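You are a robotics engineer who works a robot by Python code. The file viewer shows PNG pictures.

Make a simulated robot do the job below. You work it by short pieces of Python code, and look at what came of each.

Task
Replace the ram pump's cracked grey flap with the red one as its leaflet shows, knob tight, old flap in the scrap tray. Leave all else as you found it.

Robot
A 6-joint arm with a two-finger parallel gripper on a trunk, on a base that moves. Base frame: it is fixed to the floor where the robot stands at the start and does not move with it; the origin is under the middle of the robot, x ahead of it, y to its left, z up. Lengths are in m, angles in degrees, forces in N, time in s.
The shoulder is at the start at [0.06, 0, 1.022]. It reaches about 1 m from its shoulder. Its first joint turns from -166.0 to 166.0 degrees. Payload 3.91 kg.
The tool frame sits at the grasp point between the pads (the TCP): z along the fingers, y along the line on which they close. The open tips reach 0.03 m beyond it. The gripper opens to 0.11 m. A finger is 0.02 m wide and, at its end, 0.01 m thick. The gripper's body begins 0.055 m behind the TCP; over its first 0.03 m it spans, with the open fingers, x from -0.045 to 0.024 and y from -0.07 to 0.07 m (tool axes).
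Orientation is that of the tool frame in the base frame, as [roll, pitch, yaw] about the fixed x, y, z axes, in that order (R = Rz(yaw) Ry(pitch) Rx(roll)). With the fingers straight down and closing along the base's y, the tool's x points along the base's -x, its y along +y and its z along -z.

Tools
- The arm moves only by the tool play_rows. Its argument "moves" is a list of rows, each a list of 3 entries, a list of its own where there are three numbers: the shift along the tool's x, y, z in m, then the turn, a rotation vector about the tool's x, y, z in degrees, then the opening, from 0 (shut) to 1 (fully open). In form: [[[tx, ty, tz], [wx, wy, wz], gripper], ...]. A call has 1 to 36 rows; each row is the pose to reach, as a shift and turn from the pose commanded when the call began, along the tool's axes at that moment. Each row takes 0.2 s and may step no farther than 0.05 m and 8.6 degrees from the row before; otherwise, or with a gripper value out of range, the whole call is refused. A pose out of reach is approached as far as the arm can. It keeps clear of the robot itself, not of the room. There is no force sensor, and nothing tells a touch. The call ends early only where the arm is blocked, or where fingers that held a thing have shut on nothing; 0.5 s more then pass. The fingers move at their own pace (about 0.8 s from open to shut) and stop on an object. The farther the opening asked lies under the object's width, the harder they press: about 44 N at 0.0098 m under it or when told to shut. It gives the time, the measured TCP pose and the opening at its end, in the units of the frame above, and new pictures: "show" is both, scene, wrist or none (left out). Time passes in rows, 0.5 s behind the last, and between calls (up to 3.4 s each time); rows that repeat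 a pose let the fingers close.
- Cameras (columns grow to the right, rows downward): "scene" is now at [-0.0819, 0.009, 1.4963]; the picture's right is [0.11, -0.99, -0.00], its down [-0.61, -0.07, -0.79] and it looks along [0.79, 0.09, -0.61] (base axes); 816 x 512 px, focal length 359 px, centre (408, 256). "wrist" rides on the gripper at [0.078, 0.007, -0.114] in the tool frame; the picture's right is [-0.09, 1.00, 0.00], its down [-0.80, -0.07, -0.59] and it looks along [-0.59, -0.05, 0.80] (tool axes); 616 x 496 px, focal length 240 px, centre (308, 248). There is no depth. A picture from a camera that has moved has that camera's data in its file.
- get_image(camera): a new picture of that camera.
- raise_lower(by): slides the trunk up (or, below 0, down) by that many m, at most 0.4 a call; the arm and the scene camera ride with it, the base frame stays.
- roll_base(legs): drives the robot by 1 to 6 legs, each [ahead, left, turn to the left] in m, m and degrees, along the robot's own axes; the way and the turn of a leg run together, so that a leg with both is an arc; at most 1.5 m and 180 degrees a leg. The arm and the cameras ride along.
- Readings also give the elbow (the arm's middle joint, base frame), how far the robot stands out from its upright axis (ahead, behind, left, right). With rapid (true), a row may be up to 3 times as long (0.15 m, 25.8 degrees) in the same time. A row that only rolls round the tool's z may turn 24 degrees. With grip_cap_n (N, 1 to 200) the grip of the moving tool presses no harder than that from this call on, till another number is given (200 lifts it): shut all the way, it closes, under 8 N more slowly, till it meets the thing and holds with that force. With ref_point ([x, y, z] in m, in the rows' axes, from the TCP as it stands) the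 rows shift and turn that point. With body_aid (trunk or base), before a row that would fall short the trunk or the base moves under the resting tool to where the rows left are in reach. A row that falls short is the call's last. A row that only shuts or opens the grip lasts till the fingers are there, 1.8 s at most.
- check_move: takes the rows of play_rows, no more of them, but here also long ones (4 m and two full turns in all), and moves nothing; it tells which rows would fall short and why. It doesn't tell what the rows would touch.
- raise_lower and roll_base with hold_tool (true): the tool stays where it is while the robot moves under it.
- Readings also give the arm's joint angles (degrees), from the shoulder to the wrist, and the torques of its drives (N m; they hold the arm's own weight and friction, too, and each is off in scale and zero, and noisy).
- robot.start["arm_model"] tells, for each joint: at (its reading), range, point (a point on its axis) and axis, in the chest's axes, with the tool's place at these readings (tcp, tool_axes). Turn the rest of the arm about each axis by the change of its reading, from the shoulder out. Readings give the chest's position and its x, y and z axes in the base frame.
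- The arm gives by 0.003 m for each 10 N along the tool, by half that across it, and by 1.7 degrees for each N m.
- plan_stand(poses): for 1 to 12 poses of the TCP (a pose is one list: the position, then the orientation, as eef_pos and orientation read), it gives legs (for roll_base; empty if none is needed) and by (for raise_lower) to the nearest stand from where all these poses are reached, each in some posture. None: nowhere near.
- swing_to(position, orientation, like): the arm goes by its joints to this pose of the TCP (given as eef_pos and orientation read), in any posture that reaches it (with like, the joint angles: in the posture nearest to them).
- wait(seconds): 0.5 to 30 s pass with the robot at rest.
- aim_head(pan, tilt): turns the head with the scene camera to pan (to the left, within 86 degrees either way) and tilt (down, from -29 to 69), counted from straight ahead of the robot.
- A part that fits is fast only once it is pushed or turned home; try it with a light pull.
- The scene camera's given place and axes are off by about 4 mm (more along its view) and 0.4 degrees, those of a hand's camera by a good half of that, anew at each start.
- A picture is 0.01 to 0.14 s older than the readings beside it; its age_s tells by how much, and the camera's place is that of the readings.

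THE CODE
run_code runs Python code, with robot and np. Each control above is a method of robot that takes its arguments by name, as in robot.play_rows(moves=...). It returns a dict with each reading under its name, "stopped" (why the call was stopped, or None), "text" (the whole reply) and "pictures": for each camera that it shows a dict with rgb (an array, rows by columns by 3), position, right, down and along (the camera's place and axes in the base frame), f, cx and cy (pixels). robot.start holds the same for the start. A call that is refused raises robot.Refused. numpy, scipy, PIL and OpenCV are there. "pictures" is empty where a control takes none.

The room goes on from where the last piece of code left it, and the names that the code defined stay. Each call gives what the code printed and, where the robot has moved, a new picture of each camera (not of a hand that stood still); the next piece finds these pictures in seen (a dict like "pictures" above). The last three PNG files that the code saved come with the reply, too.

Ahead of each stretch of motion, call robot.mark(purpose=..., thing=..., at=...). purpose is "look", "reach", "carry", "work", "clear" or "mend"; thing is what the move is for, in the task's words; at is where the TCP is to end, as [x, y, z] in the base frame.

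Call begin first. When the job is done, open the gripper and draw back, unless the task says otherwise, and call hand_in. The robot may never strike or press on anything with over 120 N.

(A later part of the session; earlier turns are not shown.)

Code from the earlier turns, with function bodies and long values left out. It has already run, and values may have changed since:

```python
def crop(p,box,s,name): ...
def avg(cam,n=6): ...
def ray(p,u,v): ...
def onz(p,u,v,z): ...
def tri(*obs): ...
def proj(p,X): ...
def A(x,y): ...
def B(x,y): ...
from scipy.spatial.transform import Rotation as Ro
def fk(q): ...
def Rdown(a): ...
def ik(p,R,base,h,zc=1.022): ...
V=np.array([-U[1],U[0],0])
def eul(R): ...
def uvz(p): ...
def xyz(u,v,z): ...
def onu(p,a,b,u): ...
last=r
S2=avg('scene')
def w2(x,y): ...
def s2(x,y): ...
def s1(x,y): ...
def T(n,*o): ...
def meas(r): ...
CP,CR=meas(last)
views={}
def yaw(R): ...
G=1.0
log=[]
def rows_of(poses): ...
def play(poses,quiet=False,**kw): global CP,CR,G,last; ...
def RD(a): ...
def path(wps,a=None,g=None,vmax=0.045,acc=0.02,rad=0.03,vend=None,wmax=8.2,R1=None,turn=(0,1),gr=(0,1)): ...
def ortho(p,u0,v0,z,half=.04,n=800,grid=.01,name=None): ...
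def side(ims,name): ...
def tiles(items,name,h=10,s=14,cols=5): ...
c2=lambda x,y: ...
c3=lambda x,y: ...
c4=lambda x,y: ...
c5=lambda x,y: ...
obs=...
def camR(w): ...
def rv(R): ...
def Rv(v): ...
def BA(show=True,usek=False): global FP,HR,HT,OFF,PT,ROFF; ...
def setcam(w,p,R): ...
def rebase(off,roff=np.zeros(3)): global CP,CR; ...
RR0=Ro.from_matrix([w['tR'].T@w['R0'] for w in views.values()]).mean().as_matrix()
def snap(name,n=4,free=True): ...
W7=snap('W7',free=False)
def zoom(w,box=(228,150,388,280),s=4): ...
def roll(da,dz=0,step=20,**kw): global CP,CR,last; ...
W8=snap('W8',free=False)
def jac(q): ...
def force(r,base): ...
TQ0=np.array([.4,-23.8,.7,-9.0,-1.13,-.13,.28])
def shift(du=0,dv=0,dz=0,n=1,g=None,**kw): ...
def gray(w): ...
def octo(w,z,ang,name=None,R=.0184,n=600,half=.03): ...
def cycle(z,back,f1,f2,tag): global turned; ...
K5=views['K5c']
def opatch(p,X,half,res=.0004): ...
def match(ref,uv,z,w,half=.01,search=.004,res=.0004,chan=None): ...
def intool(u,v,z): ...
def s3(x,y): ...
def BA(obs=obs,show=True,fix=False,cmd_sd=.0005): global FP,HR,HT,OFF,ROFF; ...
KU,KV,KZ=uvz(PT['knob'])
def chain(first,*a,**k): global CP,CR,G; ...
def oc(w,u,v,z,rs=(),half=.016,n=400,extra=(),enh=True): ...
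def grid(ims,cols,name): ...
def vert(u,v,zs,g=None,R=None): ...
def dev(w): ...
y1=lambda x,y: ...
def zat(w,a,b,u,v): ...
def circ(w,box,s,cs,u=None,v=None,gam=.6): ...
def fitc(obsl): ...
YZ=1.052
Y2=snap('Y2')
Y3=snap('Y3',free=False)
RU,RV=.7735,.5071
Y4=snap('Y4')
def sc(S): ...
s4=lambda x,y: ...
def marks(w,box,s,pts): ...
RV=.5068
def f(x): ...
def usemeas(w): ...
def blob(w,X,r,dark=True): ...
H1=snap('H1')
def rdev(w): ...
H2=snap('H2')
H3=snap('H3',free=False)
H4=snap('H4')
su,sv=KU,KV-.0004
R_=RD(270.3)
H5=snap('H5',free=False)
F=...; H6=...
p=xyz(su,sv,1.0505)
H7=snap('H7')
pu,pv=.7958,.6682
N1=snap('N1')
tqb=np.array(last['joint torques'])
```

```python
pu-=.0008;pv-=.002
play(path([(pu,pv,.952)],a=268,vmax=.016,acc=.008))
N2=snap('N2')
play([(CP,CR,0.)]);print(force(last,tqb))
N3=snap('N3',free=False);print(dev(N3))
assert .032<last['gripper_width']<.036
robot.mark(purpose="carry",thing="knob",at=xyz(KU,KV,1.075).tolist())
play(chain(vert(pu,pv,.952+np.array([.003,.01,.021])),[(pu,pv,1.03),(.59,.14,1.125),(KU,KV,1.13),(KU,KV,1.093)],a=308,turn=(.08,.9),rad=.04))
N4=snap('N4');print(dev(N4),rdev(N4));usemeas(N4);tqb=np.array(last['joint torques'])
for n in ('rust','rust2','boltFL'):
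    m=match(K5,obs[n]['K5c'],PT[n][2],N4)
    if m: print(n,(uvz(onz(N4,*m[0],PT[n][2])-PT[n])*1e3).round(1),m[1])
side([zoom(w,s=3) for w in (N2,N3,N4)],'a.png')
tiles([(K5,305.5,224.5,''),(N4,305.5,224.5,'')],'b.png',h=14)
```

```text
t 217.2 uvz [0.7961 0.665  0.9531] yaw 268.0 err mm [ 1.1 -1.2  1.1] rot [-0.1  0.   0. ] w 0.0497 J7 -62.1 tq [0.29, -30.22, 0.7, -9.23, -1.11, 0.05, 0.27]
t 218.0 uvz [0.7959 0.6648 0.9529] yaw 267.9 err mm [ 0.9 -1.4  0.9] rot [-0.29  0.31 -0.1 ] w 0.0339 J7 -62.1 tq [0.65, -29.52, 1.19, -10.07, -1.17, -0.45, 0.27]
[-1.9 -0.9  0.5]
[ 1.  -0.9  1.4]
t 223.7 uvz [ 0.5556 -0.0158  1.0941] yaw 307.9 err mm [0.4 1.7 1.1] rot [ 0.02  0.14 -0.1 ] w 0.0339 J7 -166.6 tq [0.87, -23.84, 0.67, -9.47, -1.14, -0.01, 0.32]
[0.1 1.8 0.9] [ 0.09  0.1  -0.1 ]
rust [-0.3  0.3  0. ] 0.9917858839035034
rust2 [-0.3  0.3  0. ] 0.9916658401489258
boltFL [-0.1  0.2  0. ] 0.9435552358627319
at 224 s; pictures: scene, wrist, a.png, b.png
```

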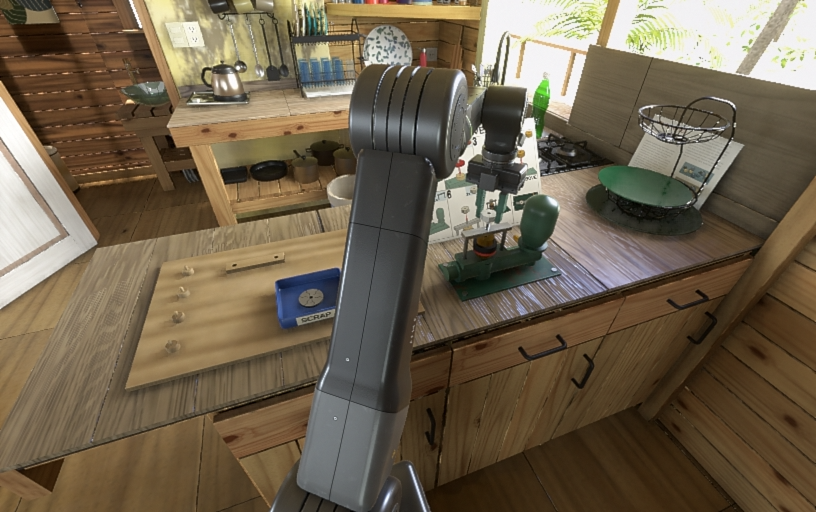

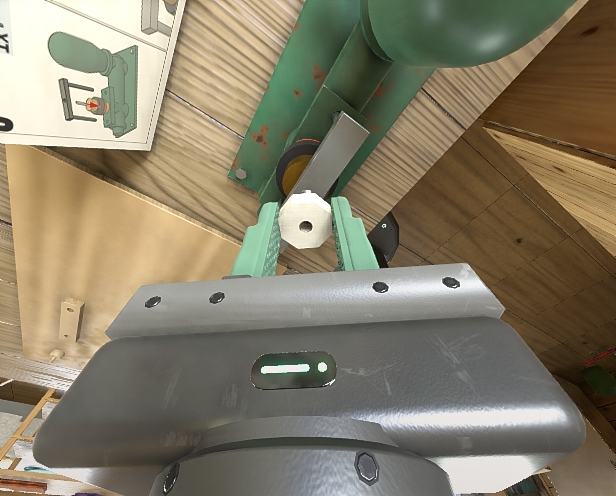

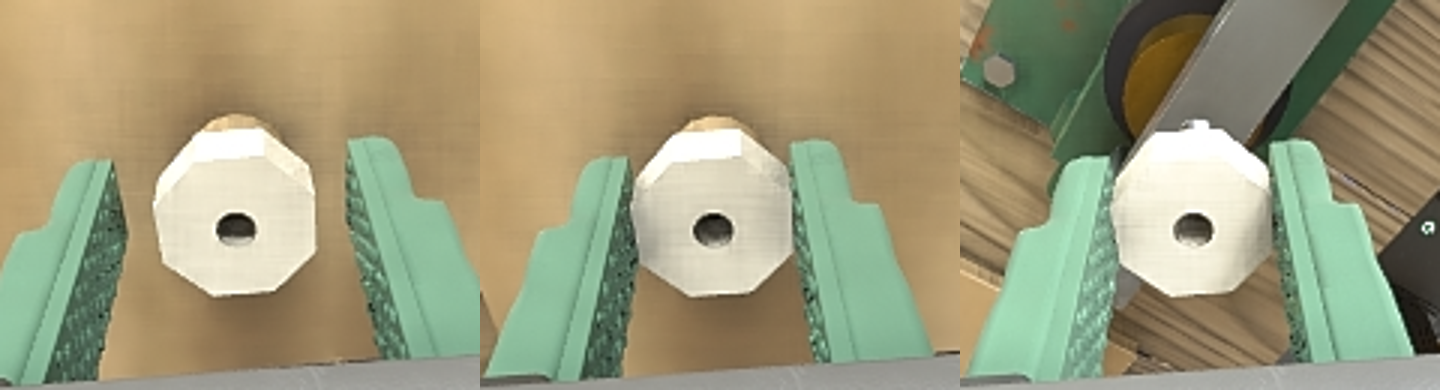

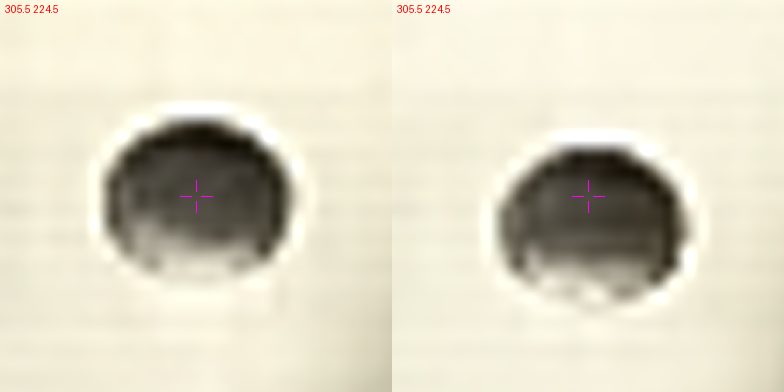

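```python
hk=intool(305.8,226.6,.0155);print(hk)
su,sv=KU+.00065,KV-.0024
play(vert(su,sv,[1.0895,1.0865,1.084,1.0815,1.079]))
N5=snap('N5',free=False);F=force(last,tqb);print(dev(N5),F)
if dev(N5)[2]<2.5 and F[2]<4:
    play(vert(su,sv,[1.076,1.073]))
    N6=snap('N6',free=False);F=force(last,TQ0);print(dev(N6),F)
else: N6=N5
side([zoom(w,s=3) for w in (N4,N5,N6)],'a.png')
tiles([(w,305.5,225.5,'') for w in (N5,N6,K5)],'b.png',h=14)
```

```text
[-0.0014 -0.0001  0.0155]
t 225.0 uvz [ 0.5562 -0.0195  1.0798] yaw 307.9 err mm [0.3 0.3 0.8] rot [ 0.02  0.14 -0.1 ] w 0.0339 J7 -166.7 tq [0.26, -24.25, 0.87, -9.94, -1.2, -0.01, 0.29]
[0.1 0.1 0.5] [-0.3 -0.2 -1.1]
t 225.6 uvz [ 0.5557 -0.0182  1.0765] yaw 307.9 err mm [-0.2  1.7  3.5] rot [ 0.08  0.06 -0.1 ] w 0.0337 J7 -166.8 tq [1.73, -20.61, 1.01, -7.84, -1.44, -0.52, 0.34]
[-0.   1.3  3.2] [0.3 3.2 5. ]
at 226 s; pictures: scene, wrist, a.png, b.png
```

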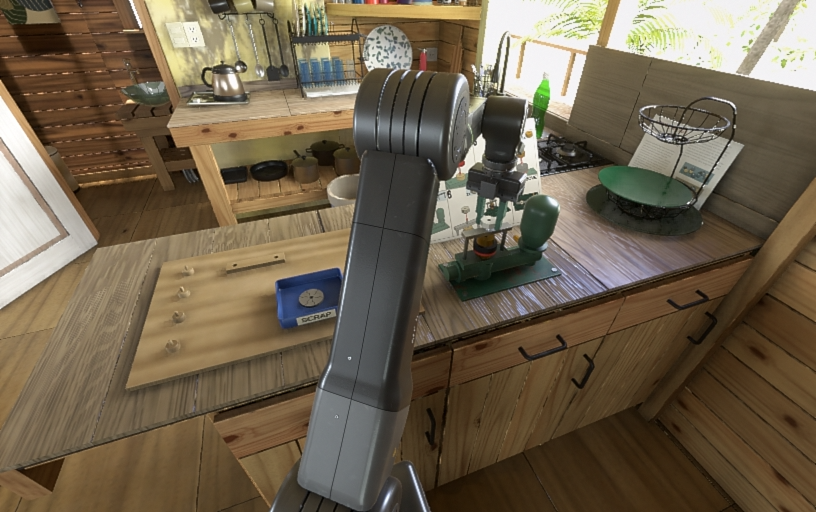

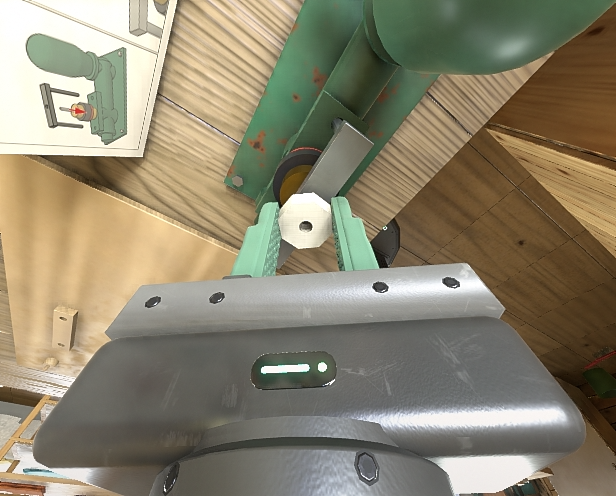

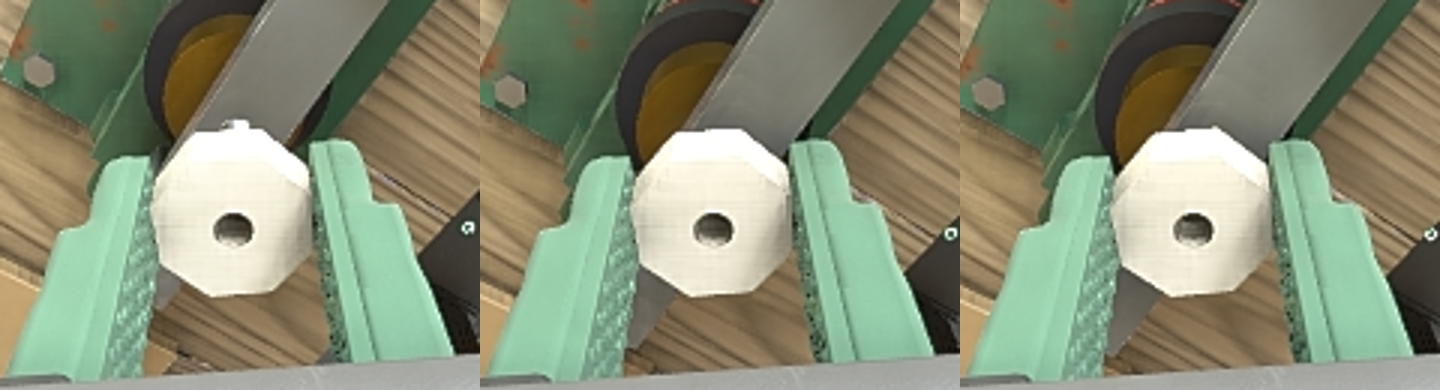

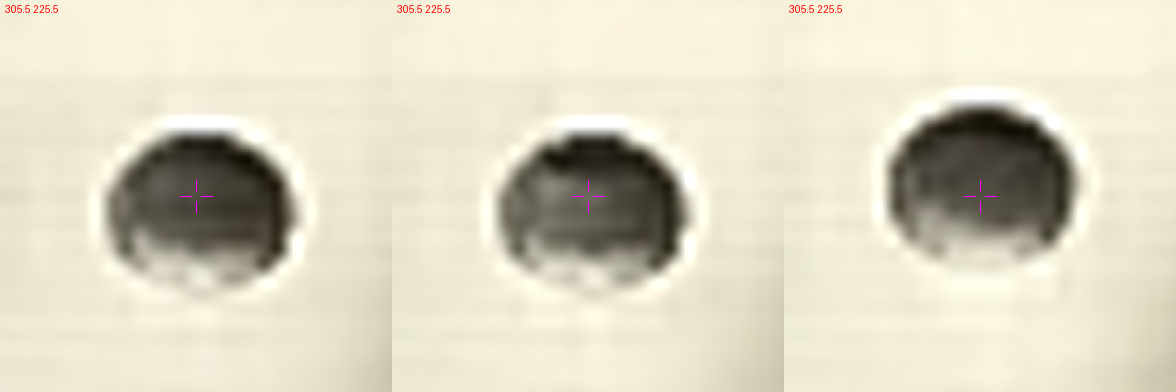

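```python
def roll(da,dz=0,step=20,ref=(0,0),d0=(0,0,0),**kw):
    global CP,CR,last
    for n in range(1,40):
        k=np.arange(n);st=np.minimum(step,step*.4*(np.minimum(k,n-1-k)+1))
        if st.sum()>=abs(da): break
    f=np.cumsum(st)/st.sum();rf=np.array([ref[0],ref[1],0]);s0=CR.T@xyz(*d0)
    sh=lambda x:s0+rf-Rv([0,0,np.radians(-da*x)])@rf+np.array([0,0,-dz*x])
    r=robot.play_rows(moves=[[sh(x).tolist(),[0,0,float(-da*x)],float(G)] for x in f],**kw);last=r
    CP=CP+CR@sh(1);CR=CR@Rv([0,0,np.radians(-da)]);p,R=meas(r);log.append((CP.copy(),CR.copy(),r))
    if r['stopped']: print('STOPPED',r['text'])
    print('t',r['t'],'uvz',uvz(p),'yaw %.1f'%yaw(R),'err mm',(uvz(p-CP)*1000).round(1),'rot',uvz(Ro.from_matrix(R@CR.T).as_rotvec(degrees=True)).round(2),'w',r['gripper_width'],'J7',r['joint angles'][6],'tq',r['joint torques'],'F',force(r,TQ0))
    return r
robot.mark(purpose="work",thing="knob",at=xyz(KU,KV,1.070).tolist())
roll(-332,-.0003,ref=(-.0011,0),d0=(0,.0011,0));screwed=332
N7=snap('N7',free=False);print(dev(N7))
side([zoom(w) for w in (N6,N7)],'a.png')
tiles([(w,305.5,225.5,'') for w in (N6,N7,views['W19'],views['K5a'])],'b.png',h=10)
```

```text
t 229.8 uvz [ 0.5567 -0.019   1.0742] yaw -24.0 err mm [ 0.5 -0.7  1.5] rot [-0.04 -0.09  0.  ] w 0.0337 J7 165.2 tq [2.57, -22.07, 0.98, -8.36, -1.35, 0.15, 0.33] F [2.2 1.1 2.3]
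[ 0.4 -0.4  1.7]
at 230 s; pictures: scene, wrist, a.png, b.png
```

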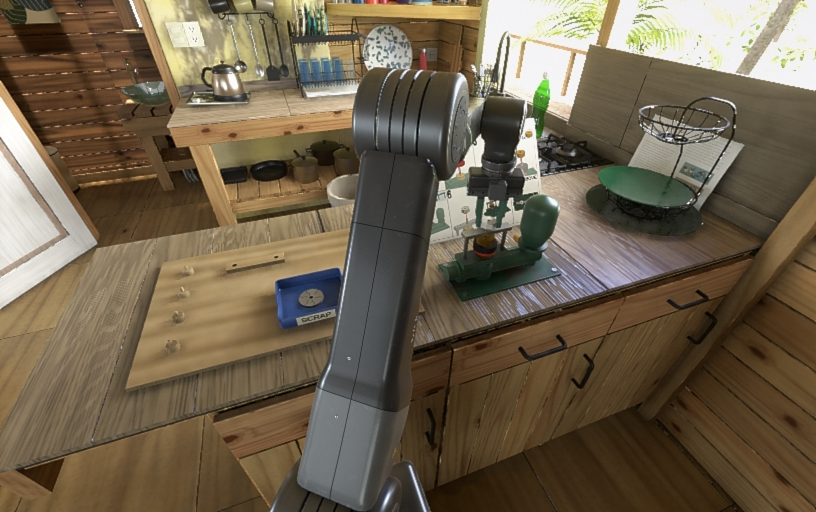

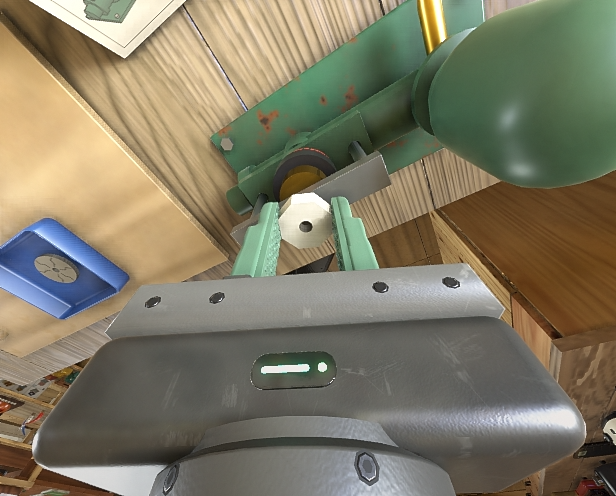

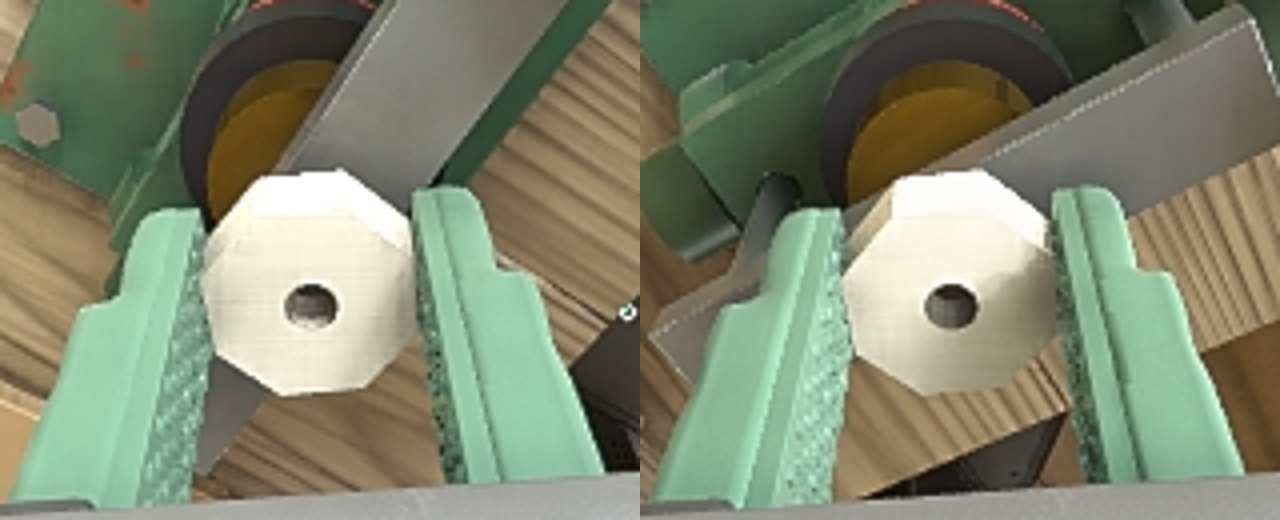

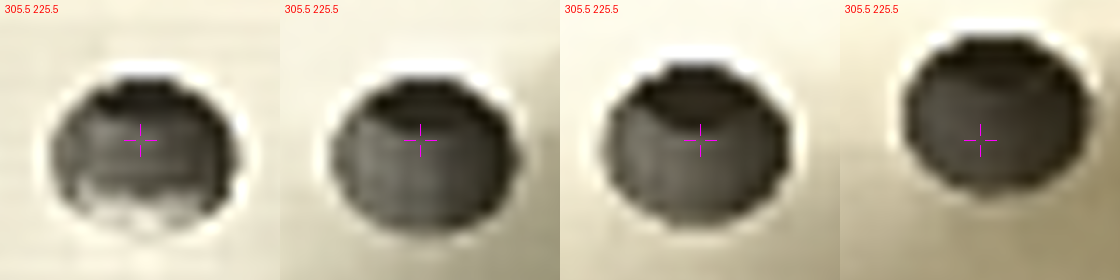

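```python
def stroke(z,back,fw,tag,step=20):
    global screwed
    p=xyz(KU,KV-.0004,z)
    play([(CP,CR,.45),(p,CR,.45)],quiet=True) if np.linalg.norm((p-CP)[:2])>.0005 else play([(p,CR,.45)],quiet=True)
    roll(back,step=23.5)
    a=snap(tag+'a')
    play([(CP,CR,0.)]);print(force(last,TQ0))
    b=snap(tag+'b',free=False)
    r=roll(-fw,-fw*1.25e-3/360,step=step);screwed+=fw
    c=snap(tag+'c',free=False);print('screwed',screwed,dev(c),rdev(c))
    return a,b,c
v1=stroke(1.0735,317,317,'T2')
if abs(rdev(v1[2])[2])<.5 and not last['stopped']:
    v2=stroke(uvz(CP)[2],315,315,'T3')
else: v2=v1
grid([zoom(w,s=3) for w in v1+v2],3,'a.png')
tiles([(w,305.5,225.5,'') for w in (N7,v1[2],v2[2],W7)],'b.png',h=10)
```

```text
t 234.6 uvz [ 0.5547 -0.018   1.0742] yaw 293.1 err mm [-0.6 -0.1  0.7] rot [ 0.06 -0.41  0.1 ] w 0.0495 J7 -152.1 tq [0.68, -23.71, 0.85, -8.7, -1.12, -0.16, 0.3] F [0.1 0.2 0.5]
t 235.7 uvz [ 0.555  -0.0176  1.0739] yaw 293.1 err mm [-0.3  0.3  0.4] rot [-0.09 -0.04  0.1 ] w 0.0335 J7 -152.0 tq [0.66, -23.78, 1.01, -8.24, -1.1, 0.7, 0.32]
[ 2.7 -2.2 -0.3]
t 239.7 uvz [ 0.5552 -0.0178  1.0716] yaw -24.3 err mm [-0.   0.  -0.8] rot [-0.08 -0.18 -0.3 ] w 0.0335 J7 165.5 tq [0.75, -25.26, 0.71, -8.64, -1.32, 0.39, 0.26] F [ 2.1 -1.2 -1.8]
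screwed 649 [-1.   0.5 -0.6] [-0.05 -0.15 -0.31]
t 244.1 uvz [ 0.5546 -0.0172  1.0724] yaw 291.2 err mm [-0.6  0.7  0. ] rot [-0.26  0.11  0.2 ] w 0.0495 J7 -150.0 tq [0.74, -23.1, 0.88, -9.71, -1.16, -0.02, 0.36] F [ 0.2  0.1 -0.2]
t 245.2 uvz [ 0.5547 -0.0168  1.0722] yaw 291.0 err mm [-0.5  1.1 -0.2] rot [ 0.13 -0.06 -0.  ] w 0.0345 J7 -149.8 tq [2.04, -24.29, 0.51, -9.85, -1.62, -0.63, 0.21]
[-0.3  3.1 -0.6]
t 249.2 uvz [ 0.5556 -0.0178  1.0705] yaw -24.1 err mm [ 0.3  0.1 -0.8] rot [ 0.05 -0.13 -0.1 ] w 0.0342 J7 165.2 tq [1.03, -23.83, 0.44, -9.78, -1.64, -0.53, 0.24] F [-0.3  2.6 -0.5]
screwed 964 [-0.2 -0.1 -0.4] [ 0.14 -0.01 -0.11]
at 249 s; pictures: scene, wrist, a.png, b.png
```

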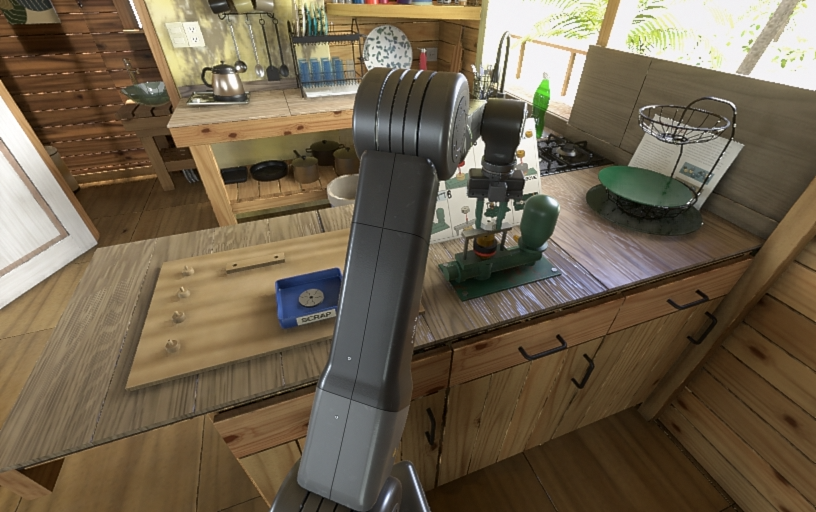

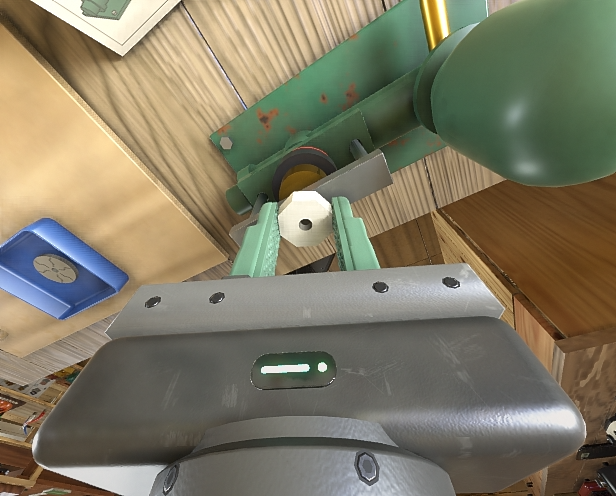

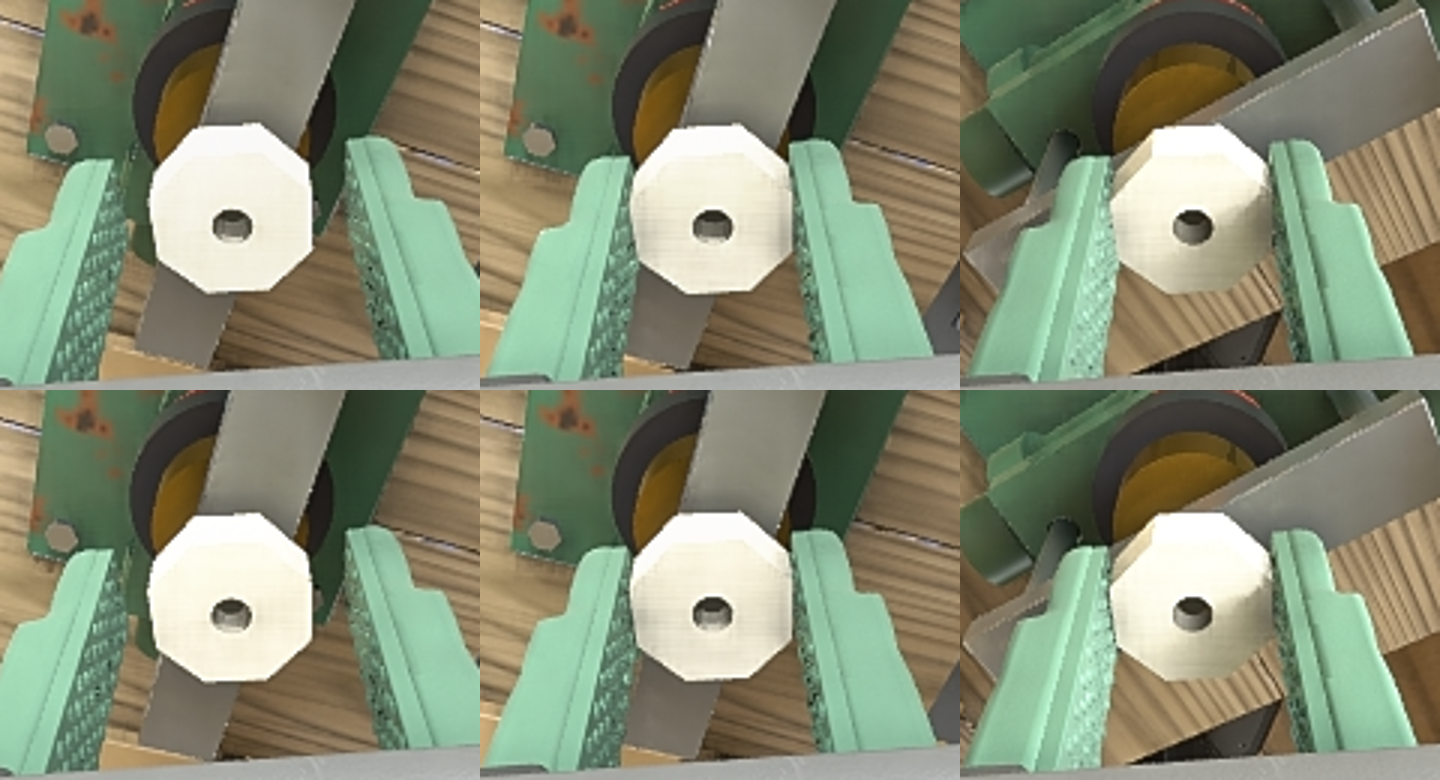

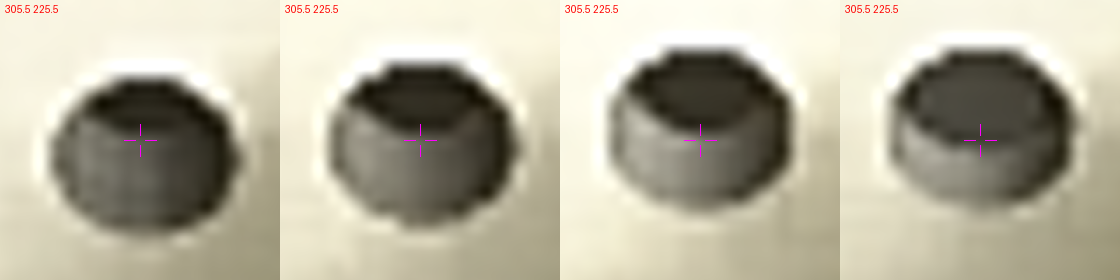

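```python
v3=stroke(1.0712,313.5,313.5,'T4')
grid([zoom(w,s=3) for w in v3],3,'a.png')
tiles([(w,305.5,225.5,'') for w in (v2[2],v3[2],W7)],'b.png',h=10)
```

```text
t 253.5 uvz [ 0.5548 -0.0172  1.0717] yaw 289.8 err mm [-0.5  0.7  0.5] rot [ 0.13 -0.06  0.3 ] w 0.0495 J7 -148.6 tq [1.17, -24.25, 0.87, -8.68, -1.09, -0.16, 0.27] F [0.2 0.2 0.2]
t 254.4 uvz [ 0.555  -0.017   1.0719] yaw 289.7 err mm [-0.3  0.8  0.7] rot [ 0.22 -0.03  0.2 ] w 0.0346 J7 -148.4 tq [2.92, -23.4, 0.42, -8.49, -1.4, 0.22, 0.16]
[2.6 0.8 0.9]
t 258.4 uvz [ 0.555  -0.0169  1.0711] yaw -24.1 err mm [-0.2  0.9  1. ] rot [ 0.26  0.1  -0.1 ] w 0.0346 J7 165.1 tq [1.64, -23.71, 0.86, -9.99, -1.42, -0.76, 0.35] F [-1.2  3.   0.1]
screwed 1277.5 [-0.8  1.3  0.2] [ 0.2   0.12 -0.01]
at 258 s; pictures: scene, wrist, a.png, b.png
```

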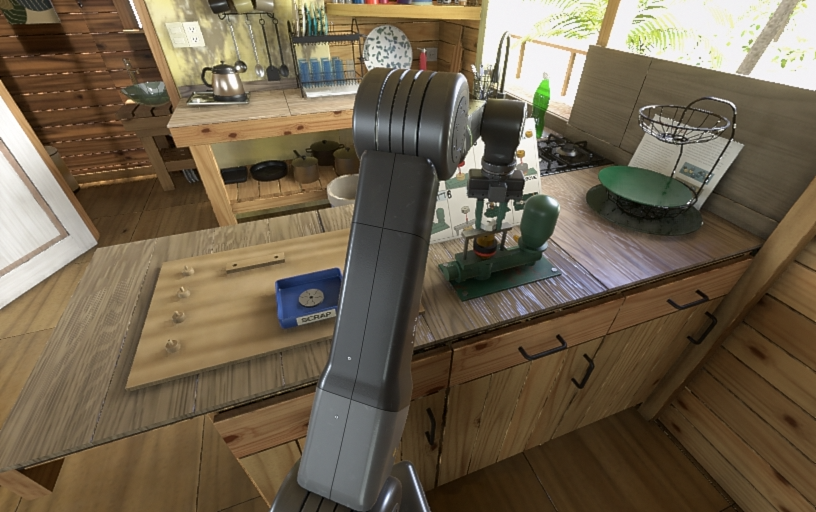

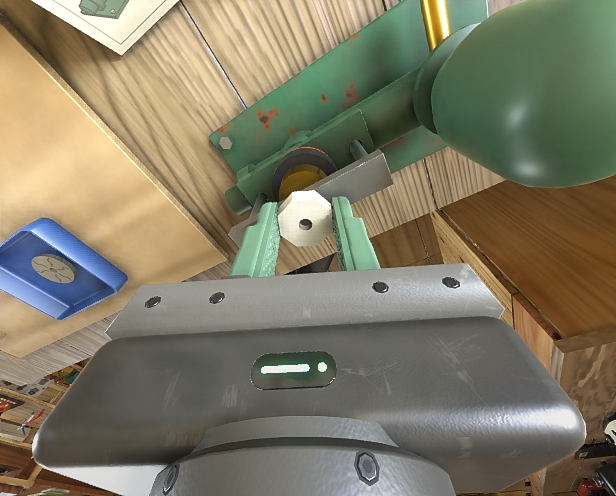

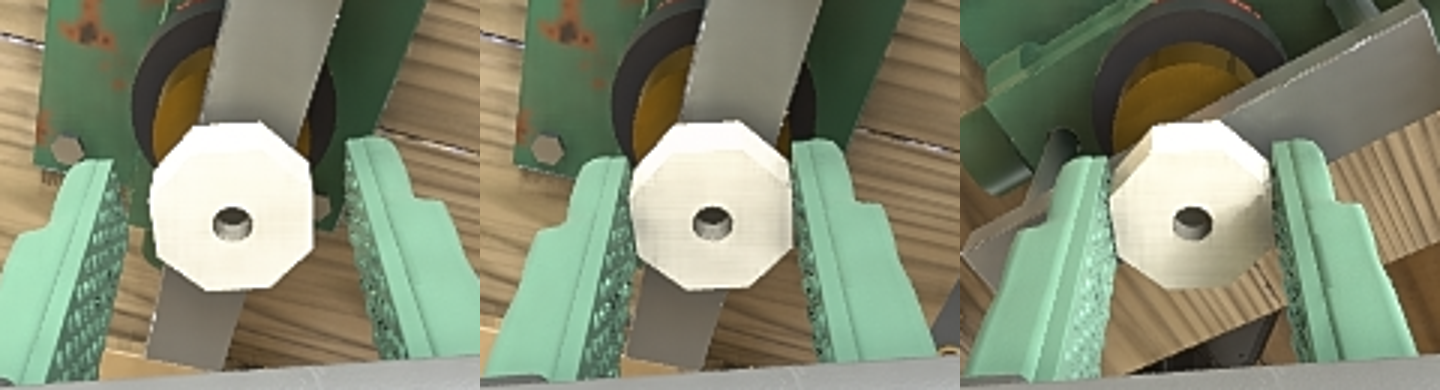

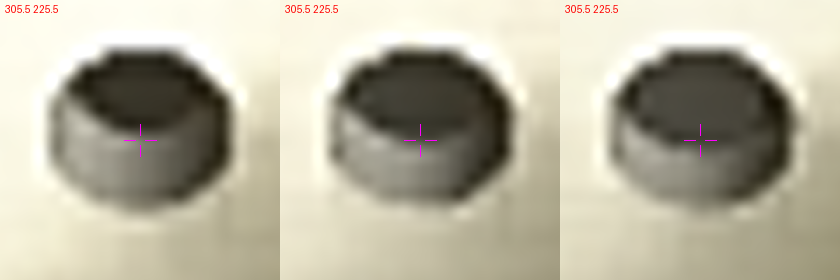

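```python
v4=stroke(1.0698,314,115,'T5')
for i in range(12):
    if abs(last['joint torques'][6]-.28)>.3 or last['stopped']: break
    roll(-15,-.00005,step=10);screwed+=15
TT=snap('TT',free=False);print(screwed,dev(TT),rdev(TT))
grid([zoom(w,s=3) for w in (v4[1],v4[2],TT)],3,'a.png')
tiles([(w,305.5,225.5,'') for w in (v3[2],TT,W7,W8)],'b.png',h=10)
```

```text
t 262.4 uvz [ 0.5545 -0.0173  1.0698] yaw 290.1 err mm [-0.8  0.5  0. ] rot [ 0.22 -0.03  0.1 ] w 0.0494 J7 -149.0 tq [0.22, -23.41, 0.43, -9.03, -1.21, -0.05, 0.3] F [0.3 0.  0.1]
t 263.5 uvz [ 0.5544 -0.0173  1.0695] yaw 290.1 err mm [-0.9  0.6 -0.3] rot [-0.06 -0.13  0.1 ] w 0.0335 J7 -148.8 tq [0.67, -24.07, 0.55, -8.56, -0.86, 0.4, 0.25]
[ 1.3 -2.1 -0.3]
t 265.5 uvz [ 0.5557 -0.0182  1.0693] yaw 174.7 err mm [ 0.4 -0.3 -0.1] rot [ 0.01  0.1  -0.3 ] w 0.0333 J7 -33.4 tq [1.24, -23.44, 0.64, -10.12, -1.37, -0.4, 0.29] F [-0.5  1.8 -0.4]
screwed 1392.5 [ 0.2  0.1 -0.2] [-0.06  0.04 -0.28]
t 266.3 uvz [ 0.5557 -0.0181  1.0693] yaw 160.2 err mm [ 0.5 -0.3 -0.1] rot [-0.15  0.16  0.2 ] w 0.0333 J7 -18.9 tq [0.63, -23.9, 0.55, -9.65, -1.58, -0.7, 0.23] F [-1.   2.7 -0.2]
t 267.3 uvz [ 0.5557 -0.0181  1.0692] yaw 145.1 err mm [ 0.5 -0.3 -0.1] rot [-0.3   0.09  0.1 ] w 0.0333 J7 -3.8 tq [-0.42, -24.27, 0.93, -9.54, -0.91, -0.38, 0.26] F [-1.6 -0.3 -0.7]
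t 268.3 uvz [ 0.5557 -0.0181  1.0692] yaw 129.9 err mm [ 0.5 -0.3 -0.1] rot [-0.21  0.09 -0.1 ] w 0.0333 J7 11.4 tq [1.08, -23.65, 0.64, -9.3, -1.06, -0.45, 0.4] F [-0.9  1.   0.5]
t 269.4 uvz [ 0.5557 -0.0181  1.0691] yaw 115.3 err mm [ 0.5 -0.3 -0.1] rot [-0.31  0.19  0.3 ] w 0.0333 J7 26.0 tq [2.17, -24.29, 0.71, -9.69, -1.41, -0.46, 0.56] F [-0.1  2.2 -0.4]
t 270.3 uvz [ 0.5558 -0.0184  1.0691] yaw 100.6 err mm [ 0.6 -0.5 -0.1] rot [-0.1  -0.02  0.6 ] w 0.0334 J7 40.6 tq [-0.01, -24.09, 0.83, -9.03, -0.7, -0.06, 0.82] F [-0.7 -1.5 -0.2]
1467.5 [ 0.2 -0.5  0.5] [-0.16  0.01  0.65]
at 270 s; pictures: scene, wrist, a.png, b.png
```

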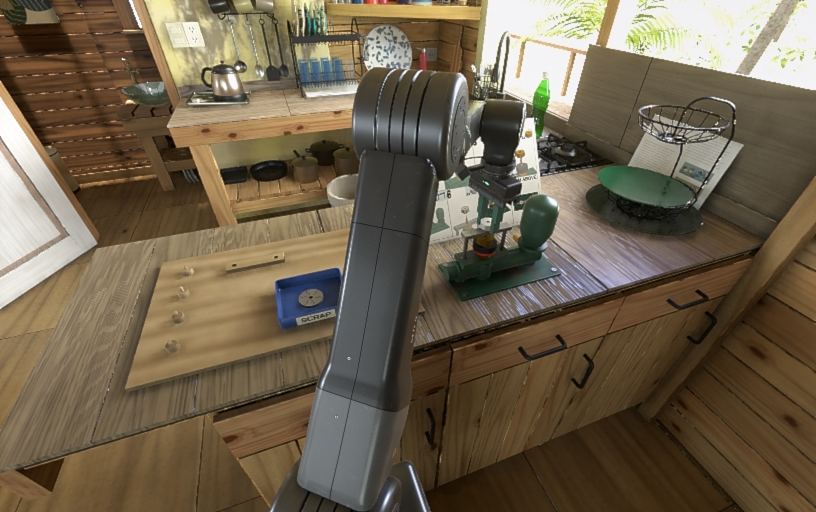

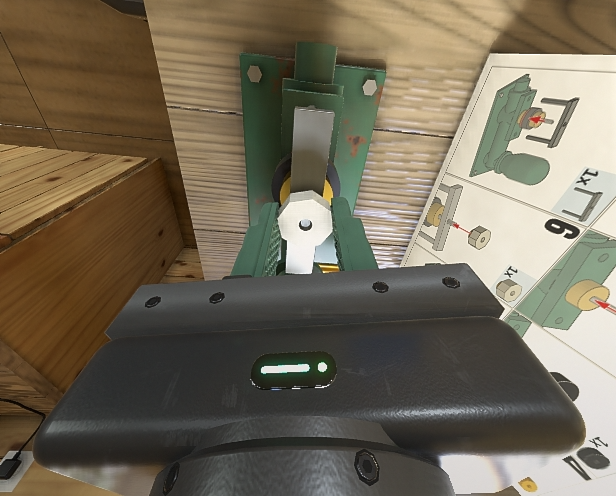

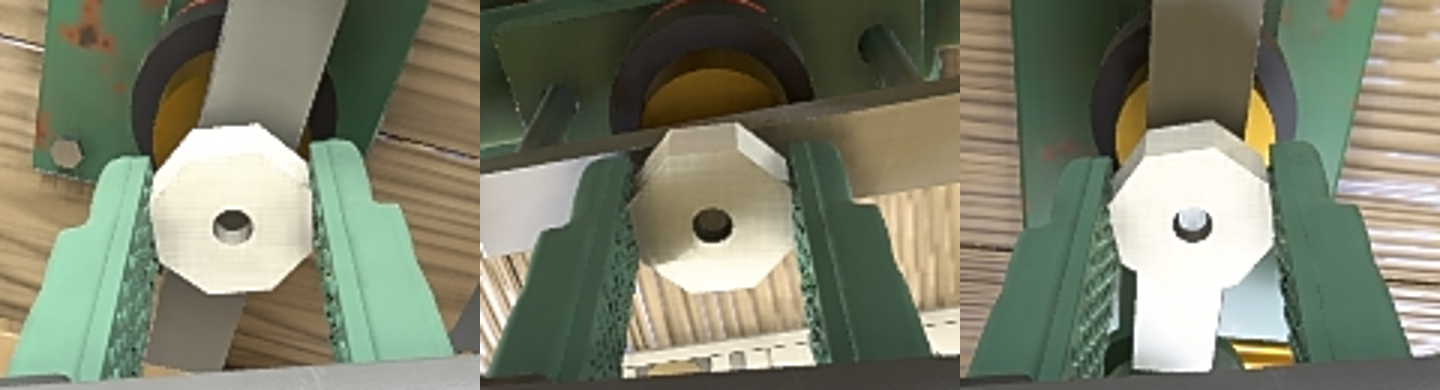

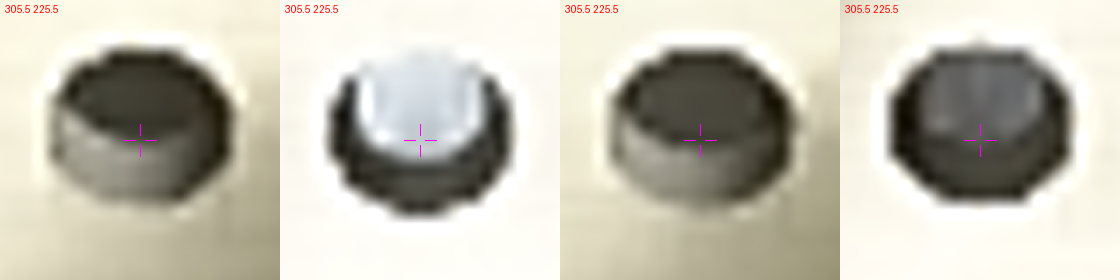

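```python
usemeas(TT)
side([octo(TT,1.055,a,n=480,half=.025) for a in (101,106.5,112.5)],'a.png')
tiles([(views['W4'],333.2,213.2,'W4'),(TT,305.5,224.9,'TT')],'b.png',h=10)
```

```text
at 270 s; pictures: a.png, b.png
```

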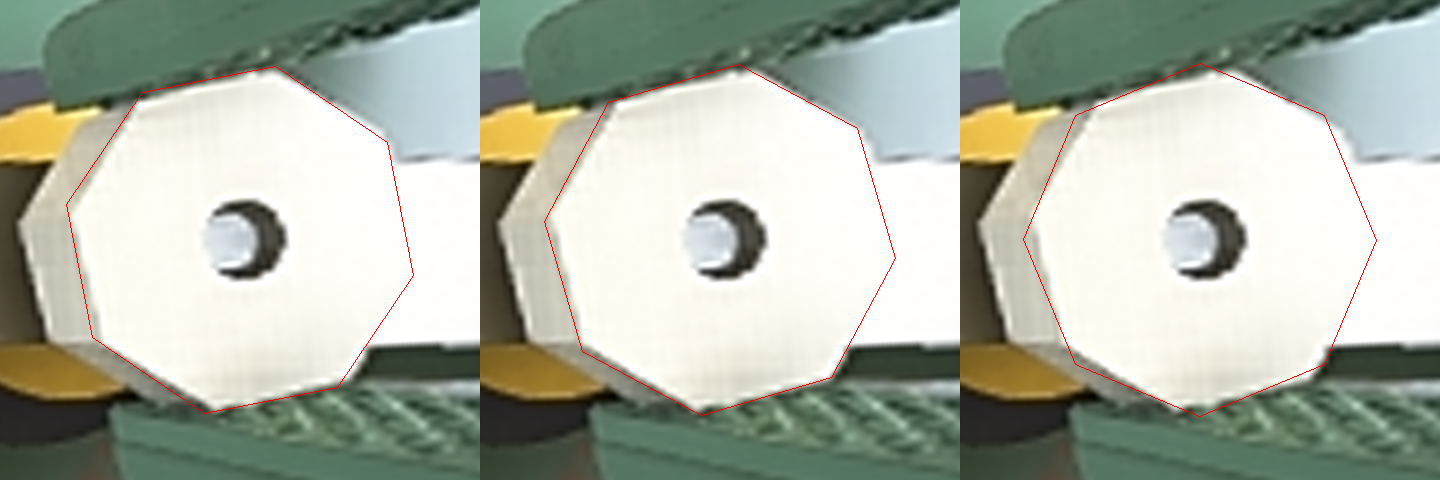

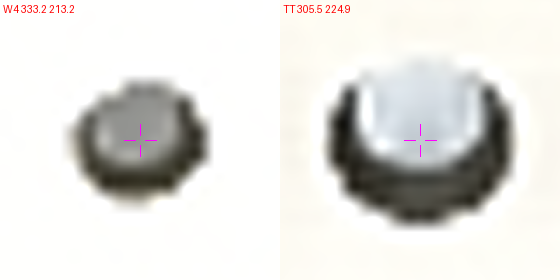

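```python
roll(-12,0,step=8);screwed+=12
TU_=snap('TU',free=False);print(dev(TU_),rdev(TU_));usemeas(TU_)
side([octo(TU_,1.055,a,n=480,half=.025) for a in (94,99,104)],'a.png')
```

```text
t 271.1 uvz [ 0.5557 -0.0181  1.0691] yaw 89.4 err mm [ 0.5 -0.3 -0.1] rot [-0.1  0.   1.4] w 0.0334 J7 52.0 tq [0.23, -23.33, 0.57, -9.36, -0.51, -0.05, 1.09] F [-1.1 -1.6  0.3]
[-0.4  0.1  0.5] [-0.14  0.02  1.4 ]
at 271 s; pictures: scene, wrist, a.png
```

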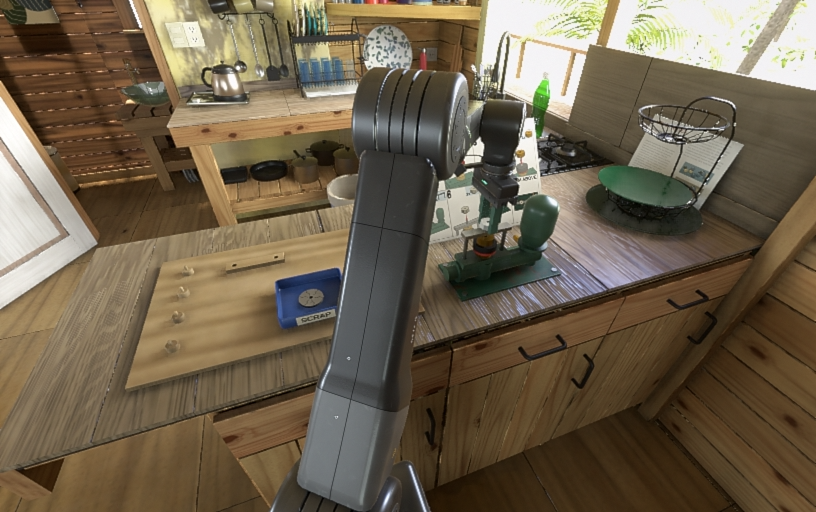

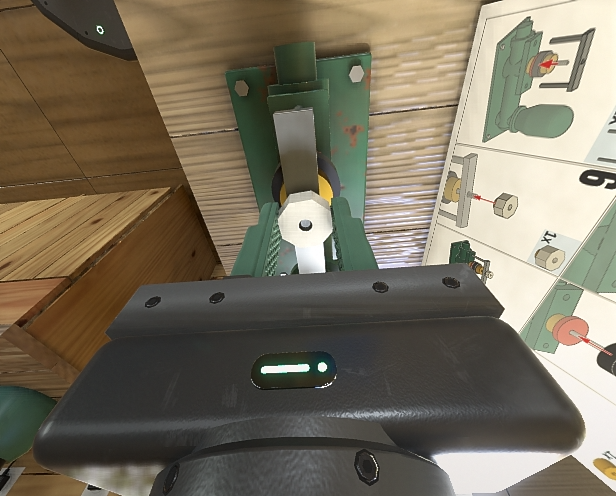

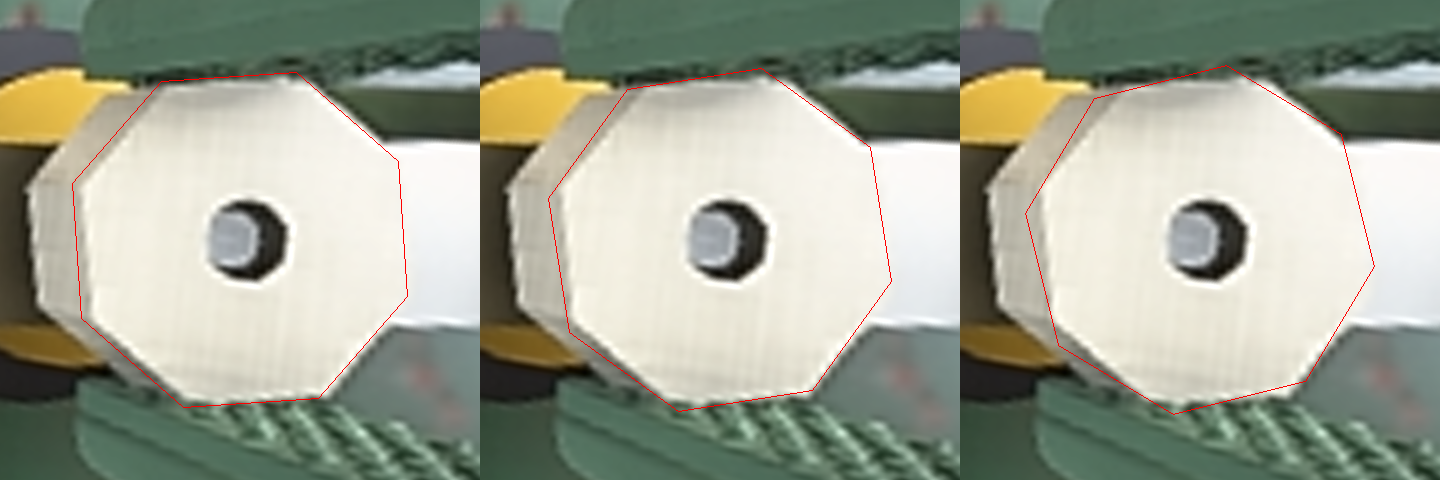

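```python
roll(-18,0,step=8);screwed+=18
TV_=snap('TV',free=False);print(dev(TV_),rdev(TV_));usemeas(TV_)
side([octo(TV_,1.055,a,n=480,half=.025) for a in (78,85,92)],'a.png')
```

```text
t 272.2 uvz [ 0.5559 -0.0181  1.069 ] yaw 71.4 err mm [ 0.6 -0.2 -0.2] rot [0.03 0.09 1.4 ] w 0.0341 J7 69.8 tq [1.52, -23.96, 0.62, -9.88, -1.11, -0.24, 1.03] F [-0.3  0.7 -0.6]
[ 0.1  0.1 -0. ] [0.03 0.04 1.46]
at 272 s; pictures: scene, wrist, a.png
```

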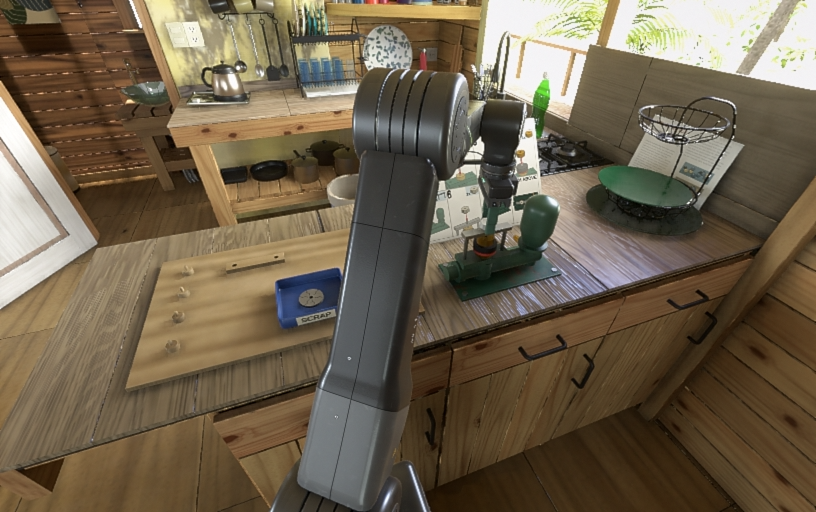

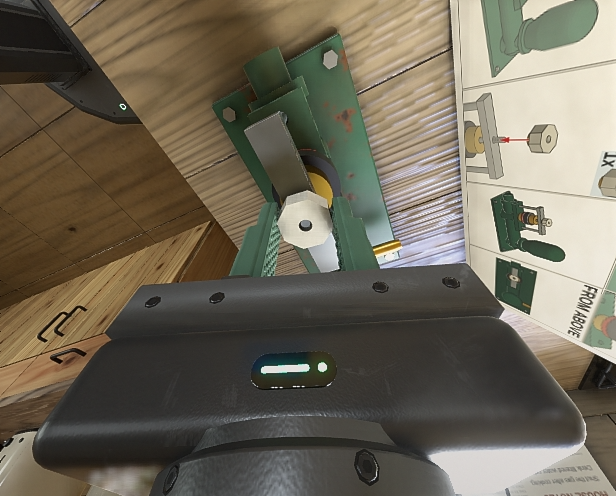

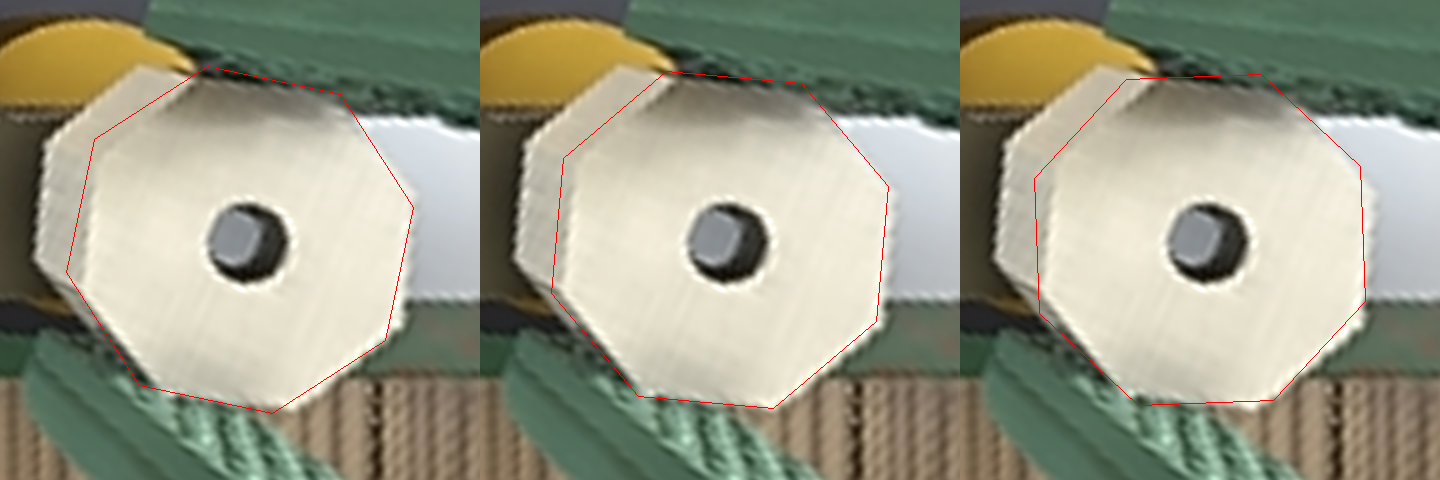

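```python
robot.mark(purpose="clear",thing="knob",at=xyz(.50,.06,1.17).tolist())
play([(CP,CR,.55)])
Z1=snap('Z1');usemeas(Z1)
c=uvz(CP)
play(chain(vert(c[0],c[1],[1.076,1.09]),[(c[0],c[1],1.135),(.50,.06,1.17)],g=1.0,gr=(.15,1)))
Z2=snap('Z2');SZ=avg('scene',8)
side([zoom(S2,(430,185,570,310),5),zoom(SZ,(430,185,570,310),5)],'a.png')
side([octo(Z1,1.055,84,n=480,half=.025),zoom(SZ,(250,240,380,345),5)],'b.png')
```

```text
t 273.2 uvz [ 0.5551 -0.0185  1.0691] yaw 70.0 err mm [-0.2 -0.6 -0.1] rot [ 0.06 -0.13 -0.  ] w 0.0603 J7 71.1 tq [0.45, -23.97, 0.45, -8.79, -1.07, -0.09, 0.36]
t 275.2 uvz [0.5004 0.0609 1.1707] yaw 69.9 err mm [0.4 0.9 0.7] rot [ 0.03 -0.22 -0.1 ] w 0.1099 J7 74.2 tq [0.62, -17.56, 0.48, -9.6, -1.06, -0.02, 0.19]
at 275 s; pictures: scene, wrist, a.png, b.png
```

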